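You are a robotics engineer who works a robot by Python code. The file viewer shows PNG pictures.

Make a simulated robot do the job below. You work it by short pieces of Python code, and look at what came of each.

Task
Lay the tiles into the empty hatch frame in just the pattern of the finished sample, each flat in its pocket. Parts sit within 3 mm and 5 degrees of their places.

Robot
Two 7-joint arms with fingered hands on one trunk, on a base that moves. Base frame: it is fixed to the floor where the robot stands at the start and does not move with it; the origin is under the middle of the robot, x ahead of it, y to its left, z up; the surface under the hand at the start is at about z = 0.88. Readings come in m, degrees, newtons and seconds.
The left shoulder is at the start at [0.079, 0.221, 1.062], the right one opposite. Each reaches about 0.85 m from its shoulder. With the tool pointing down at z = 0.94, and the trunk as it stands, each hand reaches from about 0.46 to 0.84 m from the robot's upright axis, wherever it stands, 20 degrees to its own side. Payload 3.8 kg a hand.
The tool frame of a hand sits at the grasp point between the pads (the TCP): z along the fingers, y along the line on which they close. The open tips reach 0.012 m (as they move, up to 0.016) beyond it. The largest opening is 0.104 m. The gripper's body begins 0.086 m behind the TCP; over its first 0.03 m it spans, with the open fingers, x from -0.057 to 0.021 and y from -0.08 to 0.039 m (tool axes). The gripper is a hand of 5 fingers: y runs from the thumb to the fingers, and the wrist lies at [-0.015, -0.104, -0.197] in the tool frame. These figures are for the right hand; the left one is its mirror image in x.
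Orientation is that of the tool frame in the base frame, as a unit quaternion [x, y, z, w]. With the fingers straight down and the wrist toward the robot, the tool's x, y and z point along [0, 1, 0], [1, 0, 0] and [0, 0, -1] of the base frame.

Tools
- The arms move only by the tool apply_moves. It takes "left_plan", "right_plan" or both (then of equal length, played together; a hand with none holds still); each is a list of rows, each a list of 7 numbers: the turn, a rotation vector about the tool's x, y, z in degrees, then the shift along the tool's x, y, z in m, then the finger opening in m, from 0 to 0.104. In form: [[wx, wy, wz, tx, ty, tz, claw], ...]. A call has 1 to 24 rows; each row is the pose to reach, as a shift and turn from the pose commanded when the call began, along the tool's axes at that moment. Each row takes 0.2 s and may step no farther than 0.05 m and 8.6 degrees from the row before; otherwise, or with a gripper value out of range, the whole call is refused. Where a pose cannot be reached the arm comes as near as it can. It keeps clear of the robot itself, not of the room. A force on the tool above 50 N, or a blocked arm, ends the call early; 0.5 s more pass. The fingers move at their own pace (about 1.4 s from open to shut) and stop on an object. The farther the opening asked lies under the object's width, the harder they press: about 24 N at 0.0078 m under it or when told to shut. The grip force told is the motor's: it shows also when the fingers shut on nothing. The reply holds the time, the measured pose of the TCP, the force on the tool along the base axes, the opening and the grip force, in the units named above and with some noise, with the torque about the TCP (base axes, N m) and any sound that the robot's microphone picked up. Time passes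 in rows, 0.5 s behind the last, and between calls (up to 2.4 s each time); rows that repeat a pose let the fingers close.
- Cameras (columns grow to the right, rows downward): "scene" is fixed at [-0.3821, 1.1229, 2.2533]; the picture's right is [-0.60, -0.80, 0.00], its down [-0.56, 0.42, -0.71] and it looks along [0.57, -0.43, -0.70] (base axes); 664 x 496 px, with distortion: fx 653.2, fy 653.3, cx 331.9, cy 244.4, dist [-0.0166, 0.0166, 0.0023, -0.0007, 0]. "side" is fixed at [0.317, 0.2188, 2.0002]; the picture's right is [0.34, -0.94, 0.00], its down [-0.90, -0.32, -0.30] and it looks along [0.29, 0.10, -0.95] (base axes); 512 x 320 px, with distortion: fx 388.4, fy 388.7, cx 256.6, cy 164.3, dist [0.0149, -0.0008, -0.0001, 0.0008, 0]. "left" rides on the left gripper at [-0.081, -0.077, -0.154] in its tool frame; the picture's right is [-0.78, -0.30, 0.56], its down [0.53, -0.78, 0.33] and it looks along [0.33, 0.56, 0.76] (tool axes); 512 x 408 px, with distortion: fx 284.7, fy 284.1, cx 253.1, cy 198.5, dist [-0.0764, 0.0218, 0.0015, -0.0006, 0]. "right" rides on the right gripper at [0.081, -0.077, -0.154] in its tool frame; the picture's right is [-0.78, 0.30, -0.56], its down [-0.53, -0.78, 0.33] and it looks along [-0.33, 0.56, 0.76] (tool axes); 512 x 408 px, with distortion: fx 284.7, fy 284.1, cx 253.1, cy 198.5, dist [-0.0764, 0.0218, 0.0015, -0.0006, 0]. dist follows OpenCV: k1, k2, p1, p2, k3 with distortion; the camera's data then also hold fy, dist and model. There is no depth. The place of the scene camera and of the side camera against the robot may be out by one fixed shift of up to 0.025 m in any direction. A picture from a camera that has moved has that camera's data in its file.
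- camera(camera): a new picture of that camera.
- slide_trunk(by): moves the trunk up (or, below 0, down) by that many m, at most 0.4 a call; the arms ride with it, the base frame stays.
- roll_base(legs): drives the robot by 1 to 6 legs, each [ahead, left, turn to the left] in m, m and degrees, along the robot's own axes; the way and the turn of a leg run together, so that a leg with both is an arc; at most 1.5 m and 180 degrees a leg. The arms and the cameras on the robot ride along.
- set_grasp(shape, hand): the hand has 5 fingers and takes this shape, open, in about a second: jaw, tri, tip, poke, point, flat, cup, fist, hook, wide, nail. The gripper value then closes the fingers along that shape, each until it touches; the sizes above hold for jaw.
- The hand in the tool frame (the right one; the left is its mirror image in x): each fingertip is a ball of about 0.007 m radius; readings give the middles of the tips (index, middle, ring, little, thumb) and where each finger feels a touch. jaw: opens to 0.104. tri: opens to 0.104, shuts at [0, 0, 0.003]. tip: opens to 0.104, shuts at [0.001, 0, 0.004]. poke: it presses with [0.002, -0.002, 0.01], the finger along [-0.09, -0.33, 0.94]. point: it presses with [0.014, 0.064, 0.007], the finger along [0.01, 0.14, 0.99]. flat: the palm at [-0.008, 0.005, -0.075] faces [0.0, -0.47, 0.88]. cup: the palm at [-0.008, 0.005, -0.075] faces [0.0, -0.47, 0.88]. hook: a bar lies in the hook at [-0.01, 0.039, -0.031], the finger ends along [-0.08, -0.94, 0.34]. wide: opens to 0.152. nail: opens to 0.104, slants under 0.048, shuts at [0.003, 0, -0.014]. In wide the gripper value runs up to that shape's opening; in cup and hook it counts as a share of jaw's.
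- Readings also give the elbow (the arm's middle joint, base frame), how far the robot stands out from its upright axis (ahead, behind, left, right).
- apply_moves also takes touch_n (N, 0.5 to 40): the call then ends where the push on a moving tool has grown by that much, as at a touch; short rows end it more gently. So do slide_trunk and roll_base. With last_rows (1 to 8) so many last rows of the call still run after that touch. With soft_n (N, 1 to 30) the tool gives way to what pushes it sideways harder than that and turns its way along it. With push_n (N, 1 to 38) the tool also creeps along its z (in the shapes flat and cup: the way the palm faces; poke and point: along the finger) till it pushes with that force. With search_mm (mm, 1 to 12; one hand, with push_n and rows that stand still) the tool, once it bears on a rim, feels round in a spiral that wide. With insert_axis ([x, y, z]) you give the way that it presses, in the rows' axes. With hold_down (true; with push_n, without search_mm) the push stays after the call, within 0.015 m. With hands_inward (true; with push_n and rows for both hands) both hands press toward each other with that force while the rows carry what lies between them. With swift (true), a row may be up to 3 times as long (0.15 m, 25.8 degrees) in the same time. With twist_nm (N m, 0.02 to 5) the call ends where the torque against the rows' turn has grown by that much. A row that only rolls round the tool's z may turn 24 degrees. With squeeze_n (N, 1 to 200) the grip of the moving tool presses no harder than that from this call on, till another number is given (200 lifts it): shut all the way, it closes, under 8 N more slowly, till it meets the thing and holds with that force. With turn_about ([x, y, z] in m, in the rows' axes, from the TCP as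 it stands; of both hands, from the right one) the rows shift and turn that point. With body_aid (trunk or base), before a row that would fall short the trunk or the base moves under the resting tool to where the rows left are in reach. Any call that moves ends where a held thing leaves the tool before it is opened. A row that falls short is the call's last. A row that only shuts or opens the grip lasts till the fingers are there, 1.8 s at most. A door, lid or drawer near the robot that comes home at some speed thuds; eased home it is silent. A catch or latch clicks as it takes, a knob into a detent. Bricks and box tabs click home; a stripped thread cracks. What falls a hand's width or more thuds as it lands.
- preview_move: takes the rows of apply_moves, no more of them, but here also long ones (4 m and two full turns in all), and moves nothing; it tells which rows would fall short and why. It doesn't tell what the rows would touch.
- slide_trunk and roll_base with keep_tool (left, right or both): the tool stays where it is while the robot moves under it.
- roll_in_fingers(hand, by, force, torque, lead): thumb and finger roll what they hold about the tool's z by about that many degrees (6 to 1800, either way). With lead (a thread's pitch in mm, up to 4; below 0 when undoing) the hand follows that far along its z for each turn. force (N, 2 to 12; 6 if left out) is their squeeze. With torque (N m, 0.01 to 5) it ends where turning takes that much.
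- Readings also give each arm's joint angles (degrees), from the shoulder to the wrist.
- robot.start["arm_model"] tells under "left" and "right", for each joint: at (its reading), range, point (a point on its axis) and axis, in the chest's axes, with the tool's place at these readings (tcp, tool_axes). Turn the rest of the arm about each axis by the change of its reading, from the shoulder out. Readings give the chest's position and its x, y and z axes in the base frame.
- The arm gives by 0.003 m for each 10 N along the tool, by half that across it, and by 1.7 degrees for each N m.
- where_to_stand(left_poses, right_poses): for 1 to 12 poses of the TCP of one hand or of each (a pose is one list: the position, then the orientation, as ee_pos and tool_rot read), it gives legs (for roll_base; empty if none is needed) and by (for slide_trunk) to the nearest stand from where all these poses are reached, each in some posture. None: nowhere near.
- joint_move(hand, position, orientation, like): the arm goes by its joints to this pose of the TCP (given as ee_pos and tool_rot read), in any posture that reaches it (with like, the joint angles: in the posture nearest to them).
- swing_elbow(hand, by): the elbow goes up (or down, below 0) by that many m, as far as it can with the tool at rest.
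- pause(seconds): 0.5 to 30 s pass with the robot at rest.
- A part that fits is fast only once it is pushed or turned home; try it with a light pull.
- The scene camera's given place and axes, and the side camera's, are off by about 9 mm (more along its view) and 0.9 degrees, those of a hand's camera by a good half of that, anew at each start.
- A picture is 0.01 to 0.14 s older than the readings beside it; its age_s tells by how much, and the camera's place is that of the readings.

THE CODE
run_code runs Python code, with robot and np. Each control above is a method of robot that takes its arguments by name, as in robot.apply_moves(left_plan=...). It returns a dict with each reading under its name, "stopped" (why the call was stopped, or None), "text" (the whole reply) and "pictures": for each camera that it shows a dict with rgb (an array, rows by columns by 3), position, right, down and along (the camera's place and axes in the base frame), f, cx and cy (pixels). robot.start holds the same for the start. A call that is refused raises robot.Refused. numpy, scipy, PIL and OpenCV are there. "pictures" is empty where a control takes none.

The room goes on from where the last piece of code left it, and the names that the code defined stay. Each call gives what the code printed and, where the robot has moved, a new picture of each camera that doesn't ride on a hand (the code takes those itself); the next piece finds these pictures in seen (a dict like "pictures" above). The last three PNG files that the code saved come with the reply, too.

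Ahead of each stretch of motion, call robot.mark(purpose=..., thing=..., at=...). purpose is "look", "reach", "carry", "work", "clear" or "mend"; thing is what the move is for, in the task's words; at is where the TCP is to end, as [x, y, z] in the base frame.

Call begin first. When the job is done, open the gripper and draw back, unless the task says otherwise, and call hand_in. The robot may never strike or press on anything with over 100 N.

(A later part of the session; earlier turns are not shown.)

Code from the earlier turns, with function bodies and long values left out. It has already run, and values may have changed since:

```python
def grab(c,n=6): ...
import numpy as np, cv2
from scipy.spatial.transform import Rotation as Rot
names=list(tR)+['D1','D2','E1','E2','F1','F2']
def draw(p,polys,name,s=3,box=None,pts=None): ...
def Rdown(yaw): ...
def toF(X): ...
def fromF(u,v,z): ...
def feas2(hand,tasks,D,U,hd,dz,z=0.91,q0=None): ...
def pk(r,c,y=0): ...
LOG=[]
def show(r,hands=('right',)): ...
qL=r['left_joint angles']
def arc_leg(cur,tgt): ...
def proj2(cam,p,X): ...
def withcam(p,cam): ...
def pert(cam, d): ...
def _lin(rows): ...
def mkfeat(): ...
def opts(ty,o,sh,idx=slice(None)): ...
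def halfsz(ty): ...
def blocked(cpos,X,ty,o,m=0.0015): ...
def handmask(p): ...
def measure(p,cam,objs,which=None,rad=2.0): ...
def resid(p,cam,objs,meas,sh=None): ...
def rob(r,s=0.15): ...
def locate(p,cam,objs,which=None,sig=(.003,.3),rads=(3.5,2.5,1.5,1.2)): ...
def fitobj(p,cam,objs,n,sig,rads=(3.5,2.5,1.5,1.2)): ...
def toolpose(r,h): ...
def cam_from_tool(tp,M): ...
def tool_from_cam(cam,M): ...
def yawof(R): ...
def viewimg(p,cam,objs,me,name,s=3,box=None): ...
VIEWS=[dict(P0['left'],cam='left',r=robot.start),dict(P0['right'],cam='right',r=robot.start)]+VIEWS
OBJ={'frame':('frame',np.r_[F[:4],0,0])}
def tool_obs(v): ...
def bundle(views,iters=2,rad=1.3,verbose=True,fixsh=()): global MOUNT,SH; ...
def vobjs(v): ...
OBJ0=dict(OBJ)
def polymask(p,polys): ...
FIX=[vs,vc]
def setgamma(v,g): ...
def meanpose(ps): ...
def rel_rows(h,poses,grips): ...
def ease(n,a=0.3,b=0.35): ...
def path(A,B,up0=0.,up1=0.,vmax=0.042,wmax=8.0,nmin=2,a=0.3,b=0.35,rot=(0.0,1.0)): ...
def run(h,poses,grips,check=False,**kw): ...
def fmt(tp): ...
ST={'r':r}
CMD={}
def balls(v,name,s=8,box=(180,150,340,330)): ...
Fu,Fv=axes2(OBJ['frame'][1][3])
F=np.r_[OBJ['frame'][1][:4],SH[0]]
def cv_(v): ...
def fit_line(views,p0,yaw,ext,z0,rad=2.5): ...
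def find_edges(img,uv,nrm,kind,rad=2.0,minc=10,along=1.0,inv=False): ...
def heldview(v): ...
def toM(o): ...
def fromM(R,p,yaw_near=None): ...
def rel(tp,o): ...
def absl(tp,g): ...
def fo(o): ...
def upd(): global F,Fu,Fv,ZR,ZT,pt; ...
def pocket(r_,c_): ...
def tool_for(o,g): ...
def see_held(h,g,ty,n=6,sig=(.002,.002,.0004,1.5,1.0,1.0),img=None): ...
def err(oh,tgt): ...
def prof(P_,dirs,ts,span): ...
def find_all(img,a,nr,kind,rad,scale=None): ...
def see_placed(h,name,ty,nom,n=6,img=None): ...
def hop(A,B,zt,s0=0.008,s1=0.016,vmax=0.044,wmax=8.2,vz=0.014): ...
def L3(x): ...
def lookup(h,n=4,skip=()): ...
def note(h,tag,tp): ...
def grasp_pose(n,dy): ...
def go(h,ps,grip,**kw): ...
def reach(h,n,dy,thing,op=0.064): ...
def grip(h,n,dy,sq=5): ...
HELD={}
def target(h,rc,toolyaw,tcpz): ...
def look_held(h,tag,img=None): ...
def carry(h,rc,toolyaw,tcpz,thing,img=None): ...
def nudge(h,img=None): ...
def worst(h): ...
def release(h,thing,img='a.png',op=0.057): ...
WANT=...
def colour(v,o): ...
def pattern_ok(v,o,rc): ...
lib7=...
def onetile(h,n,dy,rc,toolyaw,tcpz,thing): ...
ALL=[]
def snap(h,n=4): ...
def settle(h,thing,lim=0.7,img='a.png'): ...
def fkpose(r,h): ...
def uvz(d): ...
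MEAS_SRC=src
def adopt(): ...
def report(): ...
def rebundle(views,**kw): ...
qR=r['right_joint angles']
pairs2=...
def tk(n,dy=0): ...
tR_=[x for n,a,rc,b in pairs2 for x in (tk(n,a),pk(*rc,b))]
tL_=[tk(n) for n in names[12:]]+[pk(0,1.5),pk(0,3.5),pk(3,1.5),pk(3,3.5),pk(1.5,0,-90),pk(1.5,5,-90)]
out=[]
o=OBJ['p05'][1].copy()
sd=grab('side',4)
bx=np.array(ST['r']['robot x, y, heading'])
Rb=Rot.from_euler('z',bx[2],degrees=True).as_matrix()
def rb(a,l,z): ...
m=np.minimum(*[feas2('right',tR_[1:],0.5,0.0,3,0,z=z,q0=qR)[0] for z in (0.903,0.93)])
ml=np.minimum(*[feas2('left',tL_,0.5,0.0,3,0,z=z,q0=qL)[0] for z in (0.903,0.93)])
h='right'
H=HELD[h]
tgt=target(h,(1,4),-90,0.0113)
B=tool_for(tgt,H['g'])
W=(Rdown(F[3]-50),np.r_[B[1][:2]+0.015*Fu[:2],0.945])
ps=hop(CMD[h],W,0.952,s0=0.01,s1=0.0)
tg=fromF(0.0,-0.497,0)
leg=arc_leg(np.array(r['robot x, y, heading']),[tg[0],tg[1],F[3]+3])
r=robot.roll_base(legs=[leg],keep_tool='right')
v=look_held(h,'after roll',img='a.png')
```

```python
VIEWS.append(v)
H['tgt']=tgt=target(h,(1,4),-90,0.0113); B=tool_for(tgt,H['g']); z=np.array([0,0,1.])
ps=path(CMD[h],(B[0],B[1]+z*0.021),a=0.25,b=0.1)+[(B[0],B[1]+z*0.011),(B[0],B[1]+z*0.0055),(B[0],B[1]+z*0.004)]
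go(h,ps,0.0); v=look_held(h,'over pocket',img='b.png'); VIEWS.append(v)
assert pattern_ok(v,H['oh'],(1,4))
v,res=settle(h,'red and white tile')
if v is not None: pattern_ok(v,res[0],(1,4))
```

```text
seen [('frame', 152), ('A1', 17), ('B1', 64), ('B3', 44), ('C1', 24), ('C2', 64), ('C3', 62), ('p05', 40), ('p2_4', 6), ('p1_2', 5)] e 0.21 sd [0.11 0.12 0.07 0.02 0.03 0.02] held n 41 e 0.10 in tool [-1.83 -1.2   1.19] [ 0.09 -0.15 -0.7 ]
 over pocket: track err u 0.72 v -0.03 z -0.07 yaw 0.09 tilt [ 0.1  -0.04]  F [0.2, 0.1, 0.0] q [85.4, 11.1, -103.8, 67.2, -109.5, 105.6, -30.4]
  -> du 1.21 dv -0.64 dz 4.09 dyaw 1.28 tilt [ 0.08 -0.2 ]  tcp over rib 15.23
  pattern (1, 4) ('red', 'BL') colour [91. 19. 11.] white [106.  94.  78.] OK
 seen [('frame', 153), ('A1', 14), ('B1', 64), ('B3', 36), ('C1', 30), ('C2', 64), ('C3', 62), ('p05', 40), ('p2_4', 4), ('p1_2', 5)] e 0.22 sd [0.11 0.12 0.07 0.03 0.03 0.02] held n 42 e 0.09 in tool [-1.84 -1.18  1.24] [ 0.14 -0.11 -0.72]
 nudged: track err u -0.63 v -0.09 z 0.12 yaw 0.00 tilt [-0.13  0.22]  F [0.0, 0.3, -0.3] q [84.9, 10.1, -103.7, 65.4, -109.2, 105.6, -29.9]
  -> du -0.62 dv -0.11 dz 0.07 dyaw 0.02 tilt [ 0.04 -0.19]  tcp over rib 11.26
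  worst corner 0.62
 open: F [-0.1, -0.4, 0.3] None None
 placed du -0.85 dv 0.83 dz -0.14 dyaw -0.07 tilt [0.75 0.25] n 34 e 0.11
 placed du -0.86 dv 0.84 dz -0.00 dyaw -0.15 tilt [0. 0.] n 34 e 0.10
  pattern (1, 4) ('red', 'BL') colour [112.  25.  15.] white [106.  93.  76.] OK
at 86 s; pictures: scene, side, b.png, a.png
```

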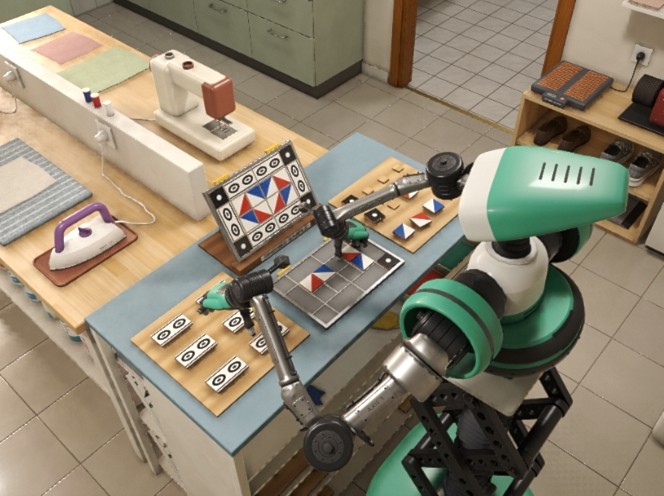

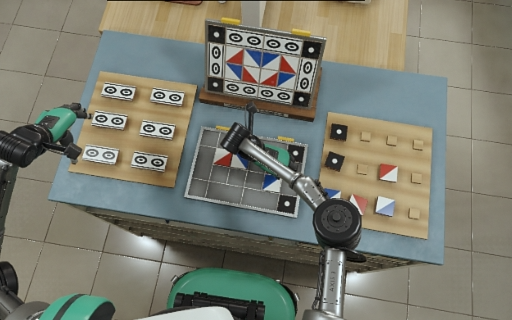

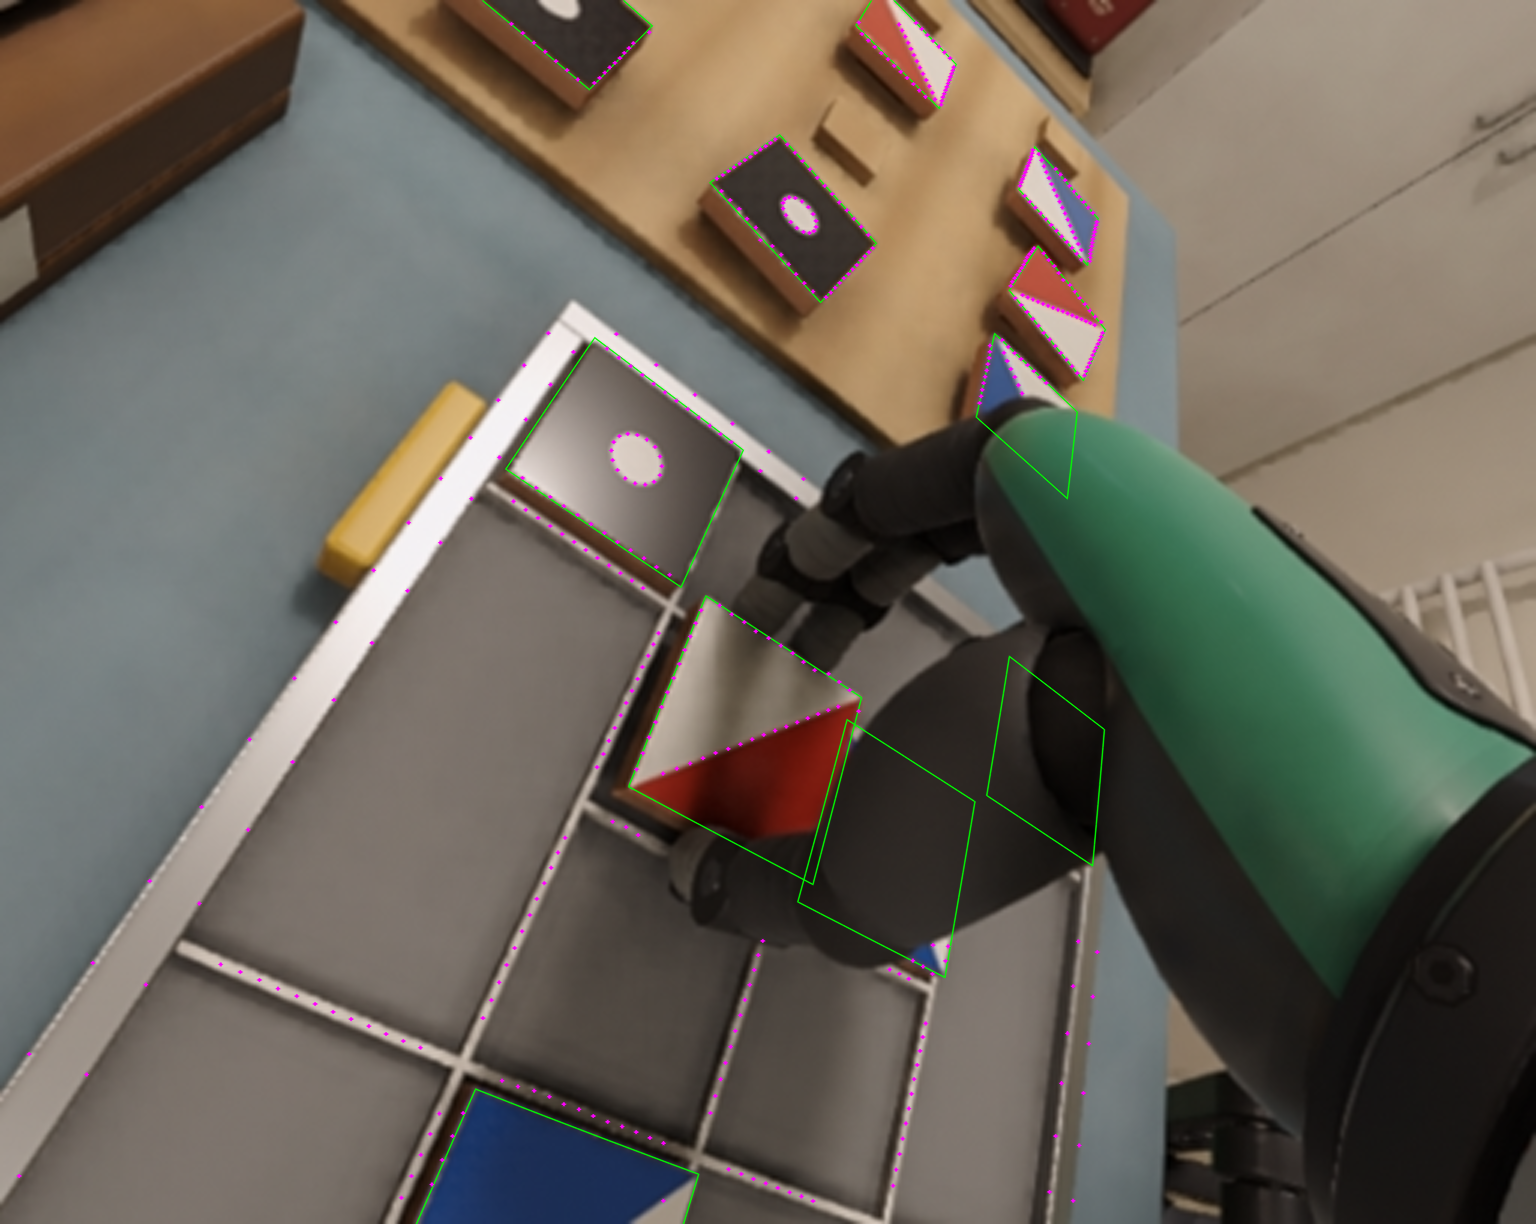

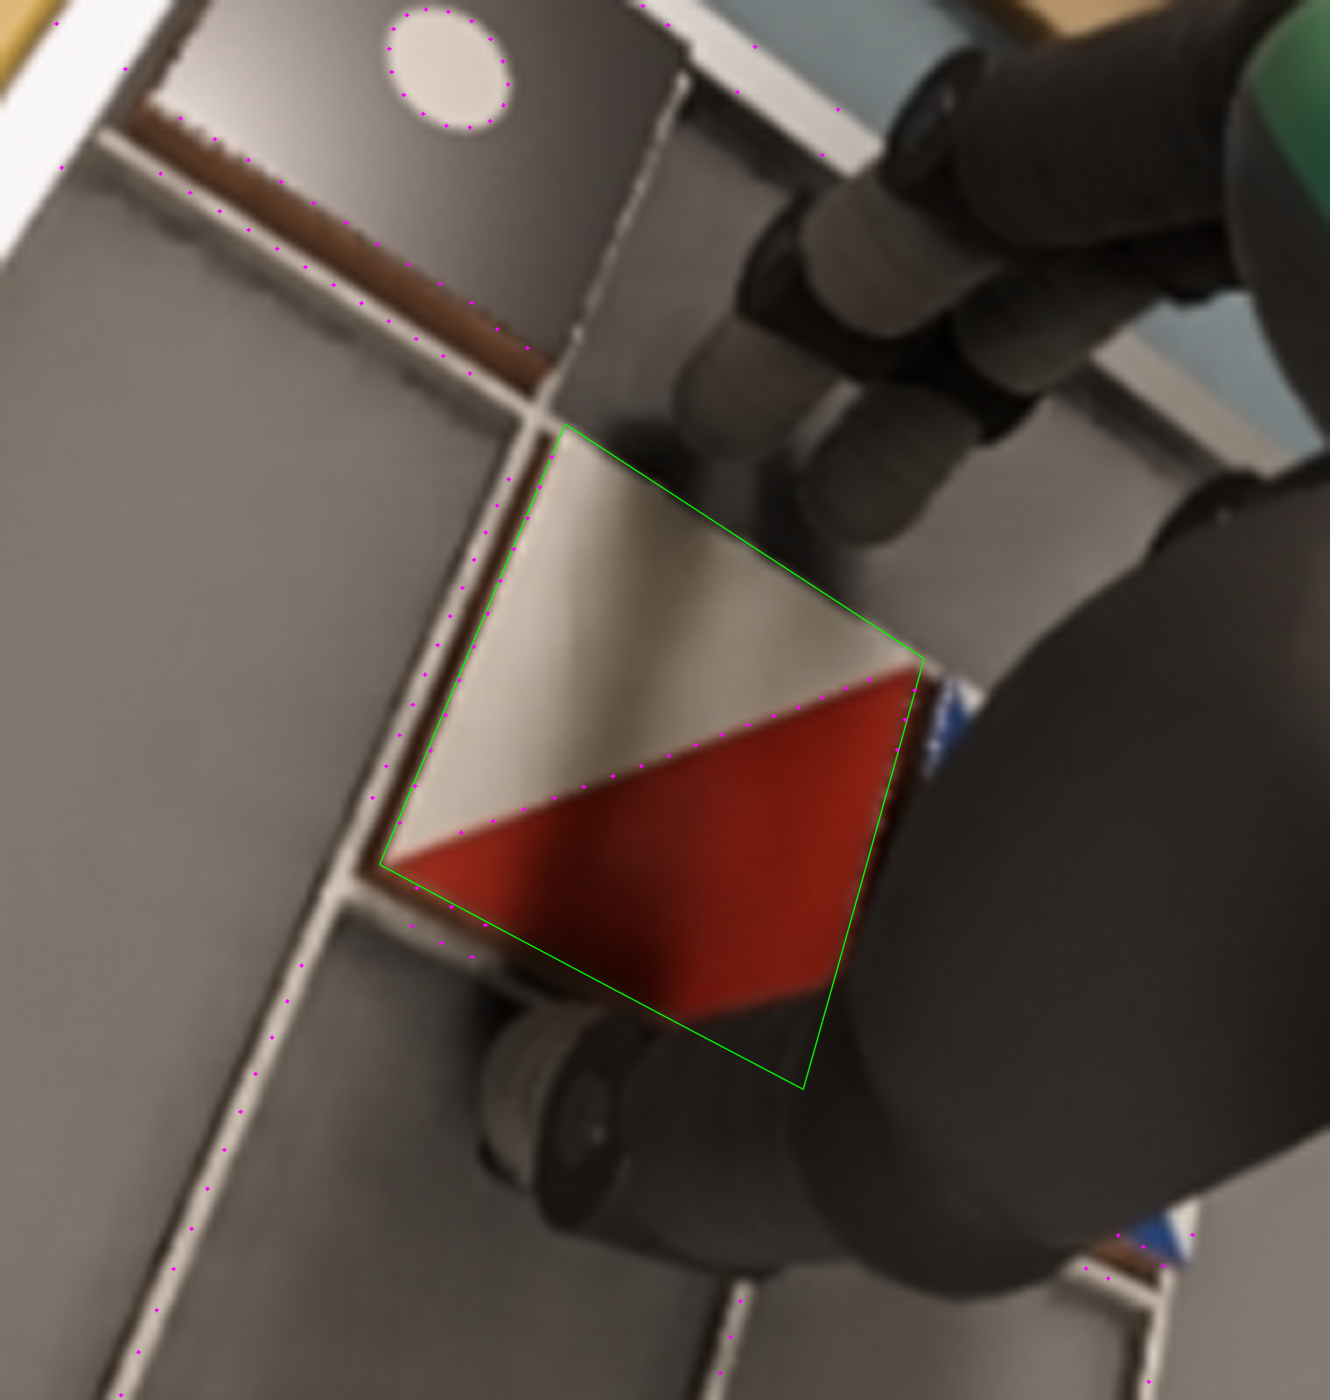

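```python
GZ=-0.0004
VIEWS.append(ALL[-1]); ALL[-1]['static']=[k for k in OBJ if k in OBJ0]; ALL[-1]['others']={k:OBJ[k] for k in OBJ if k not in OBJ0}
# near the frame, trust the frame itself more than the far tiles on the boards
WB={'w':1.0}
exec(MEAS_SRC.replace("        if g.sum()>=4:","        if ty!='frame' and n[0] not in 'pt': wt=wt*WB['w']\n        if g.sum()>=4:"))
_see_held=see_held
def see_held(*a,**k):
    WB['w']=0.35
    try: return _see_held(*a,**k)
    finally: WB['w']=1.0
lib7=lib7.replace("nom[2]=ZR+0.0056","nom[2]=ZR+0.0051").replace("OBJ[name]=(H['ty'],res[0]*[1,1,1,1,0,0]); NOMS[name]=nom;","OBJ[name]=(H['ty'],res[1]*[1,1,1,1,0,0]); NOMS[name]=nom; v['static']=[k for k in OBJ if k in OBJ0]; v['others']={k:OBJ[k] for k in OBJ if k not in OBJ0}; VIEWS.append(v);").replace("GZ=0.0002","GZ=-0.0004"); exec(lib7)
v,res=onetile('right','C1',0,(1,3),0,0.0113,'blue and white tile')
```

```text
at C1: track err u -0.72 v -1.00 z -0.51 yaw -0.26 tilt [ 0.44 -0.09]  F [-0.6, -0.2, -0.5] q [100.5, 74.5, -124.5, 122.3, -143.2, 48.5, -105.1]
  seen [('frame', 51), ('A1', 63), ('B1', 51), ('C1', 38), ('C2', 21), ('C3', 13), ('p05', 51), ('p3_5', 28), ('p2_4', 27), ('p1_4', 41)] e 0.23 rows 17
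 grip: track err u 0.23 v 0.13 z 0.09 yaw -0.08 tilt [ 0.02 -0.03]  F [-0.3, 0.7, -0.7] q [100.6, 74.6, -124.5, 122.3, -143.3, 48.6, -105.0]
  w 0.0432 gf 4.4 [[0.0085, 0.0207, 0.0044], [-0.0088, 0.0211, 0.0041], None, None, [-0.0002, -0.0271, 0.0029]] 
  tile moved du 0.35 dv -2.43 dz 0.04 dyaw 0.35 tilt [ 0.03 -0.04] in tool [-0.83 -3.05 -0.88] n 44 e 0.26
 seen [('frame', 163), ('p2_4', 42), ('p1_1', 32), ('p1_2', 40), ('p1_4', 4)] e 0.11 sd [0.22 0.21 0.09 0.06 0.07 0.03] held n 43 e 0.17 in tool [-0.62 -3.28 -1.24] [-0.06 -0.21  0.56]
 over pocket (12 rows): track err u -0.84 v -0.99 z -1.43 yaw 0.41 tilt [-0.38 -0.08]  F [1.0, -1.1, 0.0] q [92.8, 29.3, -112.6, 99.9, -135.0, 63.0, -87.8]
  -> du -1.03 dv -1.21 dz 2.93 dyaw -0.16 tilt [ 0.07 -0.6 ]  tcp over rib 13.89
  pattern (1, 3) ('blue', 'TL') colour [16. 36. 70.] white [159. 147. 133.] OK
 seen [('frame', 159), ('p2_4', 39), ('p1_1', 30), ('p1_2', 40), ('p1_4', 4)] e 0.11 sd [0.23 0.21 0.09 0.06 0.07 0.03] held n 43 e 0.19 in tool [-0.62 -3.28 -1.22] [-0.04 -0.21  0.57]
 nudged: track err u 0.38 v 0.56 z 0.31 yaw -0.17 tilt [ 0.1  -0.02]  F [-0.2, 0.0, -0.6] q [92.4, 29.7, -112.6, 99.6, -135.3, 62.0, -87.7]
  -> du 0.37 dv 0.55 dz 0.28 dyaw -0.17 tilt [0.02 0.1 ]  tcp over rib 11.26
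  worst corner 0.63
 open: F [0.3, -0.2, -0.6] None None
 placed du 0.52 dv 0.11 dz -0.37 dyaw -0.74 tilt [-0.22  0.19] n 34 e 0.09
 placed du 0.41 dv 0.01 dz -0.00 dyaw -0.70 tilt [-0.  0.] n 34 e 0.11
  pattern (1, 3) ('blue', 'TL') colour [22. 40. 77.] white [172. 159. 147.] OK
at 96 s; pictures: scene, side, b.png, a.png
```

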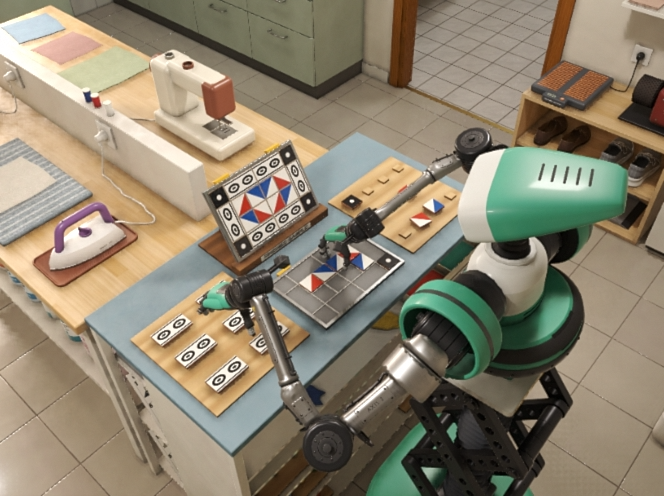

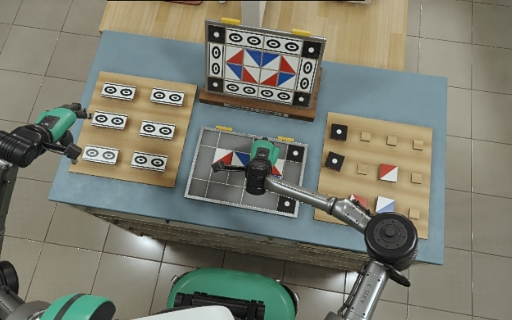

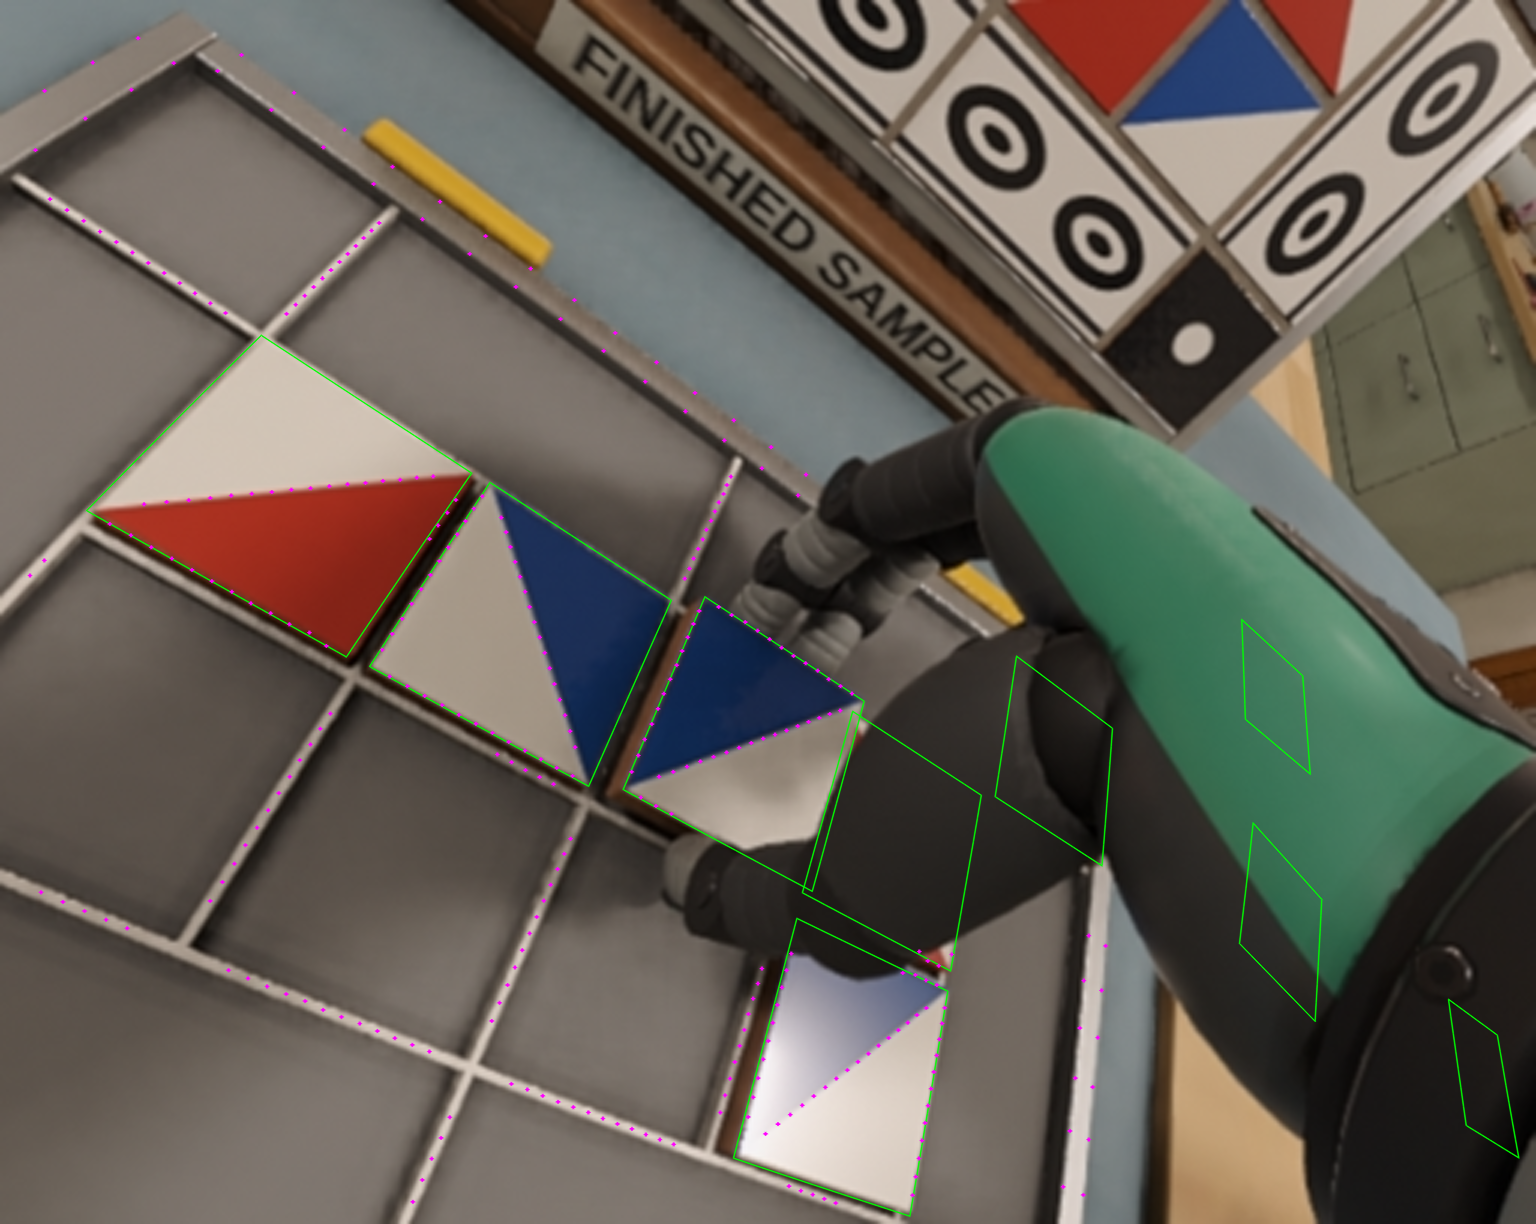

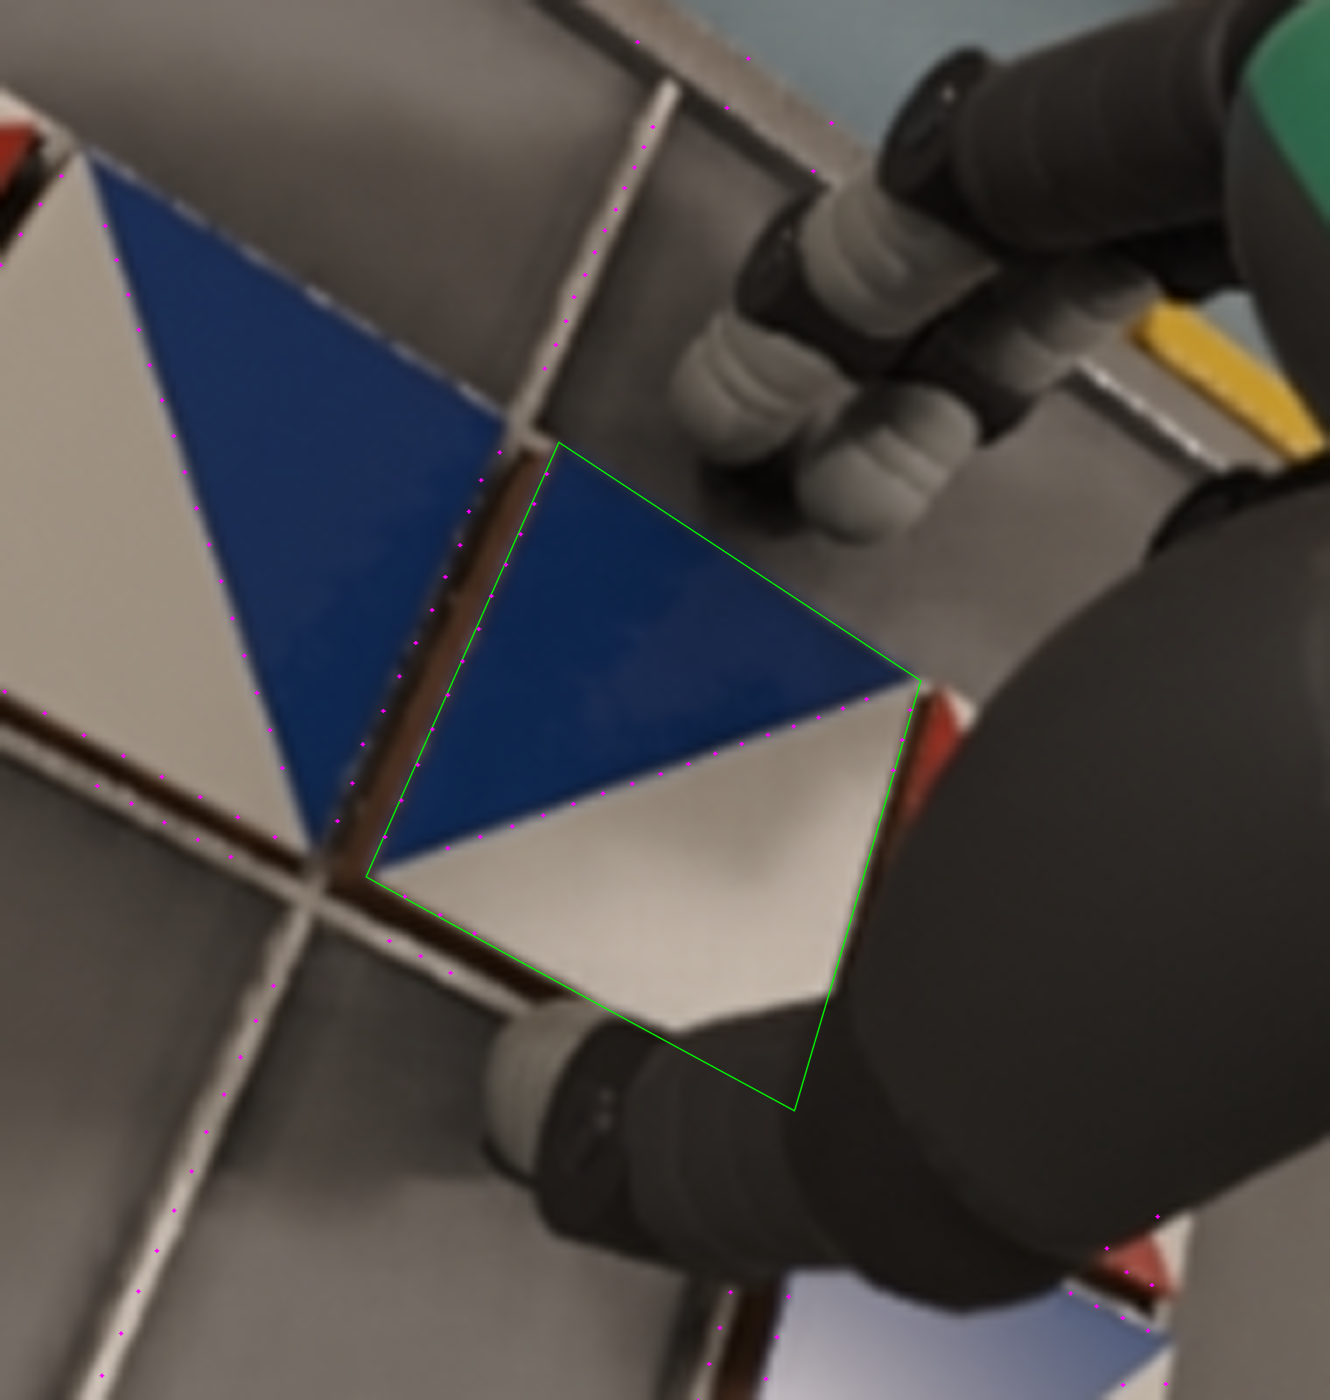

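```python
GZ=0.0
lib7=lib7.replace("GZ=-0.0004","GZ=0.0")
def onetile(h,n,dy,rc,toolyaw,tcpz,thing,lim=0.65):
    v=reach(h,n,dy,thing)
    v=grip(h,n,dy)
    v=carry(h,rc,toolyaw,tcpz,thing,img='b.png')
    if rc in WANT: assert pattern_ok(v,HELD[h]['oh'],rc)
    v,res=settle(h,thing,lim)
    if v is not None and rc in WANT: pattern_ok(v,res[0],rc)
    return v,res
v,res=onetile('right','C2',0,(2,3),-90,0.0181,'red and white tile',lim=0.6)
```

```text
at C2: track err u 0.09 v -0.32 z -0.13 yaw 0.05 tilt [-0.02 -0.12]  F [0.8, 0.5, 0.7] q [95.5, 83.4, -119.3, 120.7, -143.5, 51.0, -104.1]
  seen [('frame', 8), ('A1', 25), ('B1', 64), ('B3', 6), ('C2', 36)] e 0.22 rows 14
 grip: track err u -0.23 v 0.19 z 0.21 yaw 0.02 tilt [-0.09  0.03]  F [-0.9, 0.2, -0.5] q [95.5, 83.5, -119.3, 120.7, -143.5, 51.0, -104.1]
  w 0.0429 gf 4.6 [[0.0093, 0.0219, 0.0045], [-0.0097, 0.0223, 0.0036], None, None, [0.0002, -0.0261, 0.0032]] 
  tile moved du -0.15 dv -0.77 dz 0.03 dyaw 0.12 tilt [ 0.03 -0.02] in tool [-0.13 -2.13  0.04] n 41 e 0.15
 seen [('frame', 138), ('B1', 44), ('C3', 62), ('p05', 39), ('p2_4', 17), ('p1_1', 10), ('p1_2', 40), ('p1_4', 39), ('p1_3', 39)] e 0.15 sd [0.19 0.13 0.07 0.03 0.05 0.03] held n 40 e 0.14 in tool [-0.05 -1.85  0.13] [0.09 0.53 1.03]
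 over pocket (16 rows): track err u 0.93 v 0.79 z 0.01 yaw 0.09 tilt [0.23 0.26]  F [0.5, 0.3, 1.1] q [92.9, 5.5, -112.8, 74.8, -95.3, 102.9, -18.3]
  -> du 1.21 dv 0.87 dz 3.93 dyaw -0.94 tilt [-0.36  0.3 ]  tcp over rib 22.11
  pattern (2, 3) ('red', 'BR') colour [85. 17.  9.] white [125. 113.  99.] OK
 seen [('frame', 137), ('B1', 44), ('C3', 62), ('p05', 40), ('p2_4', 16), ('p1_1', 12), ('p1_2', 40), ('p1_4', 39), ('p1_3', 38)] e 0.16 sd [0.18 0.12 0.07 0.03 0.05 0.03] held n 39 e 0.10 in tool [-0.06 -1.88  0.14] [0.15 0.47 0.76]
 nudged: track err u 0.09 v 0.23 z 0.65 yaw -0.39 tilt [-0.28 -0.34]  F [0.0, -0.9, -1.2] q [92.5, 4.7, -113.3, 74.1, -95.6, 103.0, -18.6]
  -> du 0.06 dv 0.23 dz 0.63 dyaw -0.12 tilt [0.28 0.23]  tcp over rib 18.84
  worst corner 0.32
 open: F [0.1, 0.1, 0.1] None None
 placed du 0.23 dv 0.77 dz 0.11 dyaw 0.26 tilt [-0.27 -0.36] n 42 e 0.09
 placed du 0.28 dv 0.78 dz -0.00 dyaw 0.40 tilt [-0. -0.] n 42 e 0.07
  pattern (2, 3) ('red', 'BR') colour [88. 19. 10.] white [134. 122. 107.] OK
at 107 s; pictures: scene, side, b.png, a.png
```

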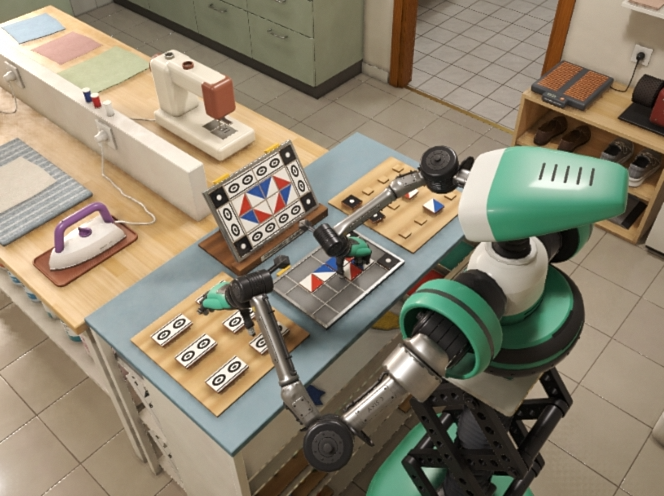

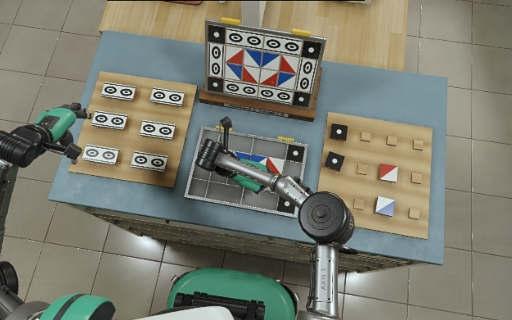

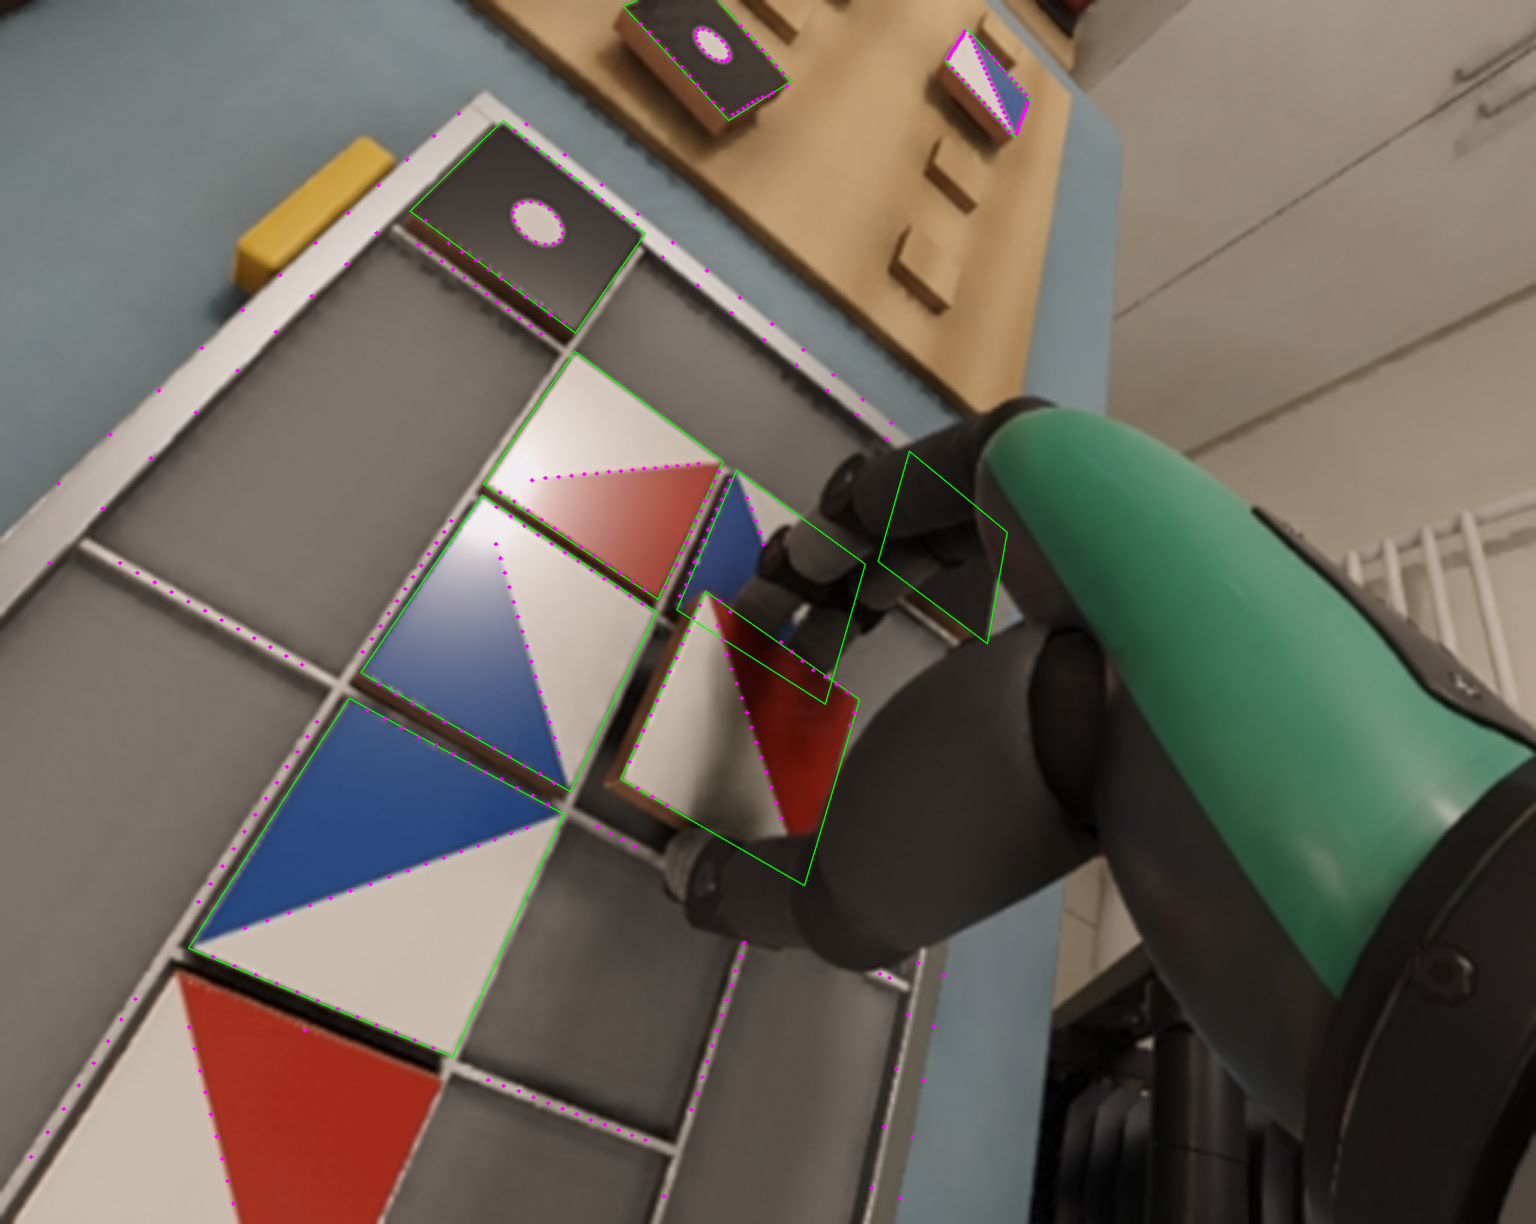

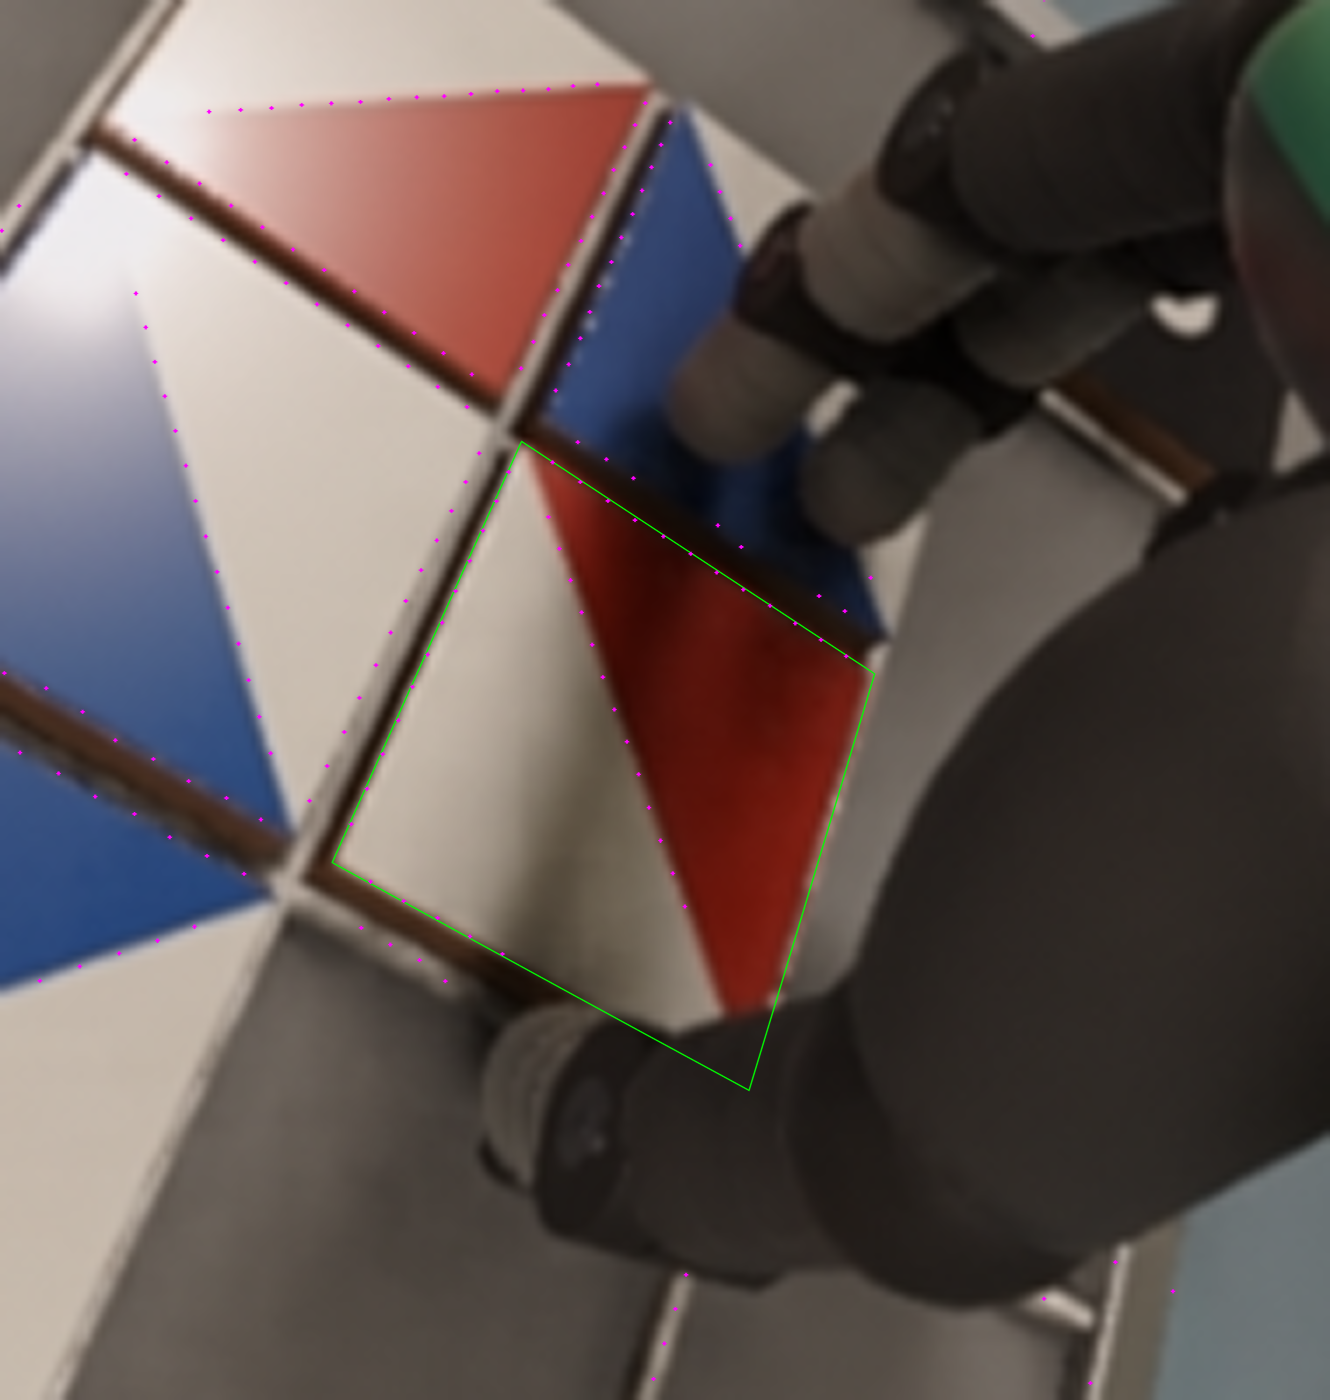

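```python
v,res=onetile('right','B3',-90,(2,2),0,0.0178,'red and white tile',lim=0.6)
```

```text
at B3: track err u 0.38 v -0.17 z -1.96 yaw 0.37 tilt [0.35 0.27]  F [0.2, -0.1, -0.5] q [98.1, 45.4, -124.9, 72.0, -109.2, 80.3, -55.3]
  seen [('B3', 36), ('C3', 29)] e 0.13 rows 15
 grip: track err u -0.67 v 0.99 z -0.00 yaw -0.02 tilt [-0.03 -0.28]  F [0.6, -1.1, 0.1] q [98.2, 45.1, -124.9, 71.9, -109.4, 80.7, -54.5]
  w 0.0445 gf 5.8 [[0.0097, 0.0233, 0.0036], [-0.0089, 0.0226, 0.0037], None, None, [-0.0003, -0.0253, 0.0029]] 
  tile moved du -1.03 dv -0.20 dz -0.00 dyaw -0.25 tilt [0.   0.03] in tool [-1.18 -1.87 -0.01] n 41 e 0.38
 seen [('frame', 193), ('p3_5', 27), ('p2_4', 30), ('p1_1', 40), ('p1_2', 16), ('p2_3', 4)] e 0.13 sd [0.25 0.18 0.08 0.05 0.07 0.02] held n 40 e 0.13 in tool [-1.69 -1.79 -0.15] [-0.13  0.3   1.14]
 over pocket (17 rows): track err u -0.96 v 0.43 z -0.40 yaw -0.08 tilt [-0.19  0.18]  F [0.0, 0.2, -0.2] q [102.0, 18.4, -121.2, 105.1, -130.2, 64.7, -73.6]
  -> du -0.45 dv 0.52 dz 3.74 dyaw -1.21 tilt [0.14 0.09]  tcp over rib 21.41
  pattern (2, 2) ('red', 'BL') colour [120.  25.  14.] white [145. 133. 118.] OK
 seen [('frame', 190), ('p3_5', 23), ('p2_4', 31), ('p1_1', 40), ('p1_2', 16), ('p2_3', 5)] e 0.11 sd [0.25 0.17 0.07 0.05 0.07 0.02] held n 40 e 0.14 in tool [-1.72 -1.81 -0.14] [-0.11  0.28  1.16]
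 nudged: track err u 0.50 v 0.11 z 0.25 yaw -0.21 tilt [0.05 0.06]  F [0.2, -0.6, -0.6] q [101.8, 18.7, -121.6, 105.2, -130.9, 63.9, -74.1]
  -> du 0.52 dv 0.08 dz 0.25 dyaw -0.23 tilt [0.05 0.06]  tcp over rib 17.92
  worst corner 0.61
 seen [('frame', 192), ('p3_5', 20), ('p2_4', 34), ('p1_1', 52), ('p1_2', 22), ('p2_3', 6)] e 0.13 sd [0.24 0.16 0.07 0.04 0.06 0.02] held n 40 e 0.12 in tool [-1.7  -1.8  -0.14] [-0.13  0.25  1.19]
 nudged: track err u 0.04 v 0.30 z -0.02 yaw 0.27 tilt [-0.28 -0.33]  F [0.5, -0.1, -0.3] q [101.8, 18.4, -121.8, 105.2, -131.3, 63.9, -74.3]
  -> du 0.03 dv 0.32 dz -0.02 dyaw 0.24 tilt [-0.36 -0.29]  tcp over rib 17.65
  worst corner 0.47
 open: F [-0.5, 0.1, 0.0] None None
 placed du -1.20 dv -0.80 dz 1.30 dyaw -0.61 tilt [-0.68  1.97] n 45 e 0.14
 placed du -0.44 dv -0.48 dz 0.00 dyaw -0.13 tilt [-0.  0.] n 47 e 0.38
  pattern (2, 2) ('red', 'BL') colour [124.  30.  18.] white [159. 147. 133.] OK
at 119 s; pictures: scene, side, b.png, a.png
```

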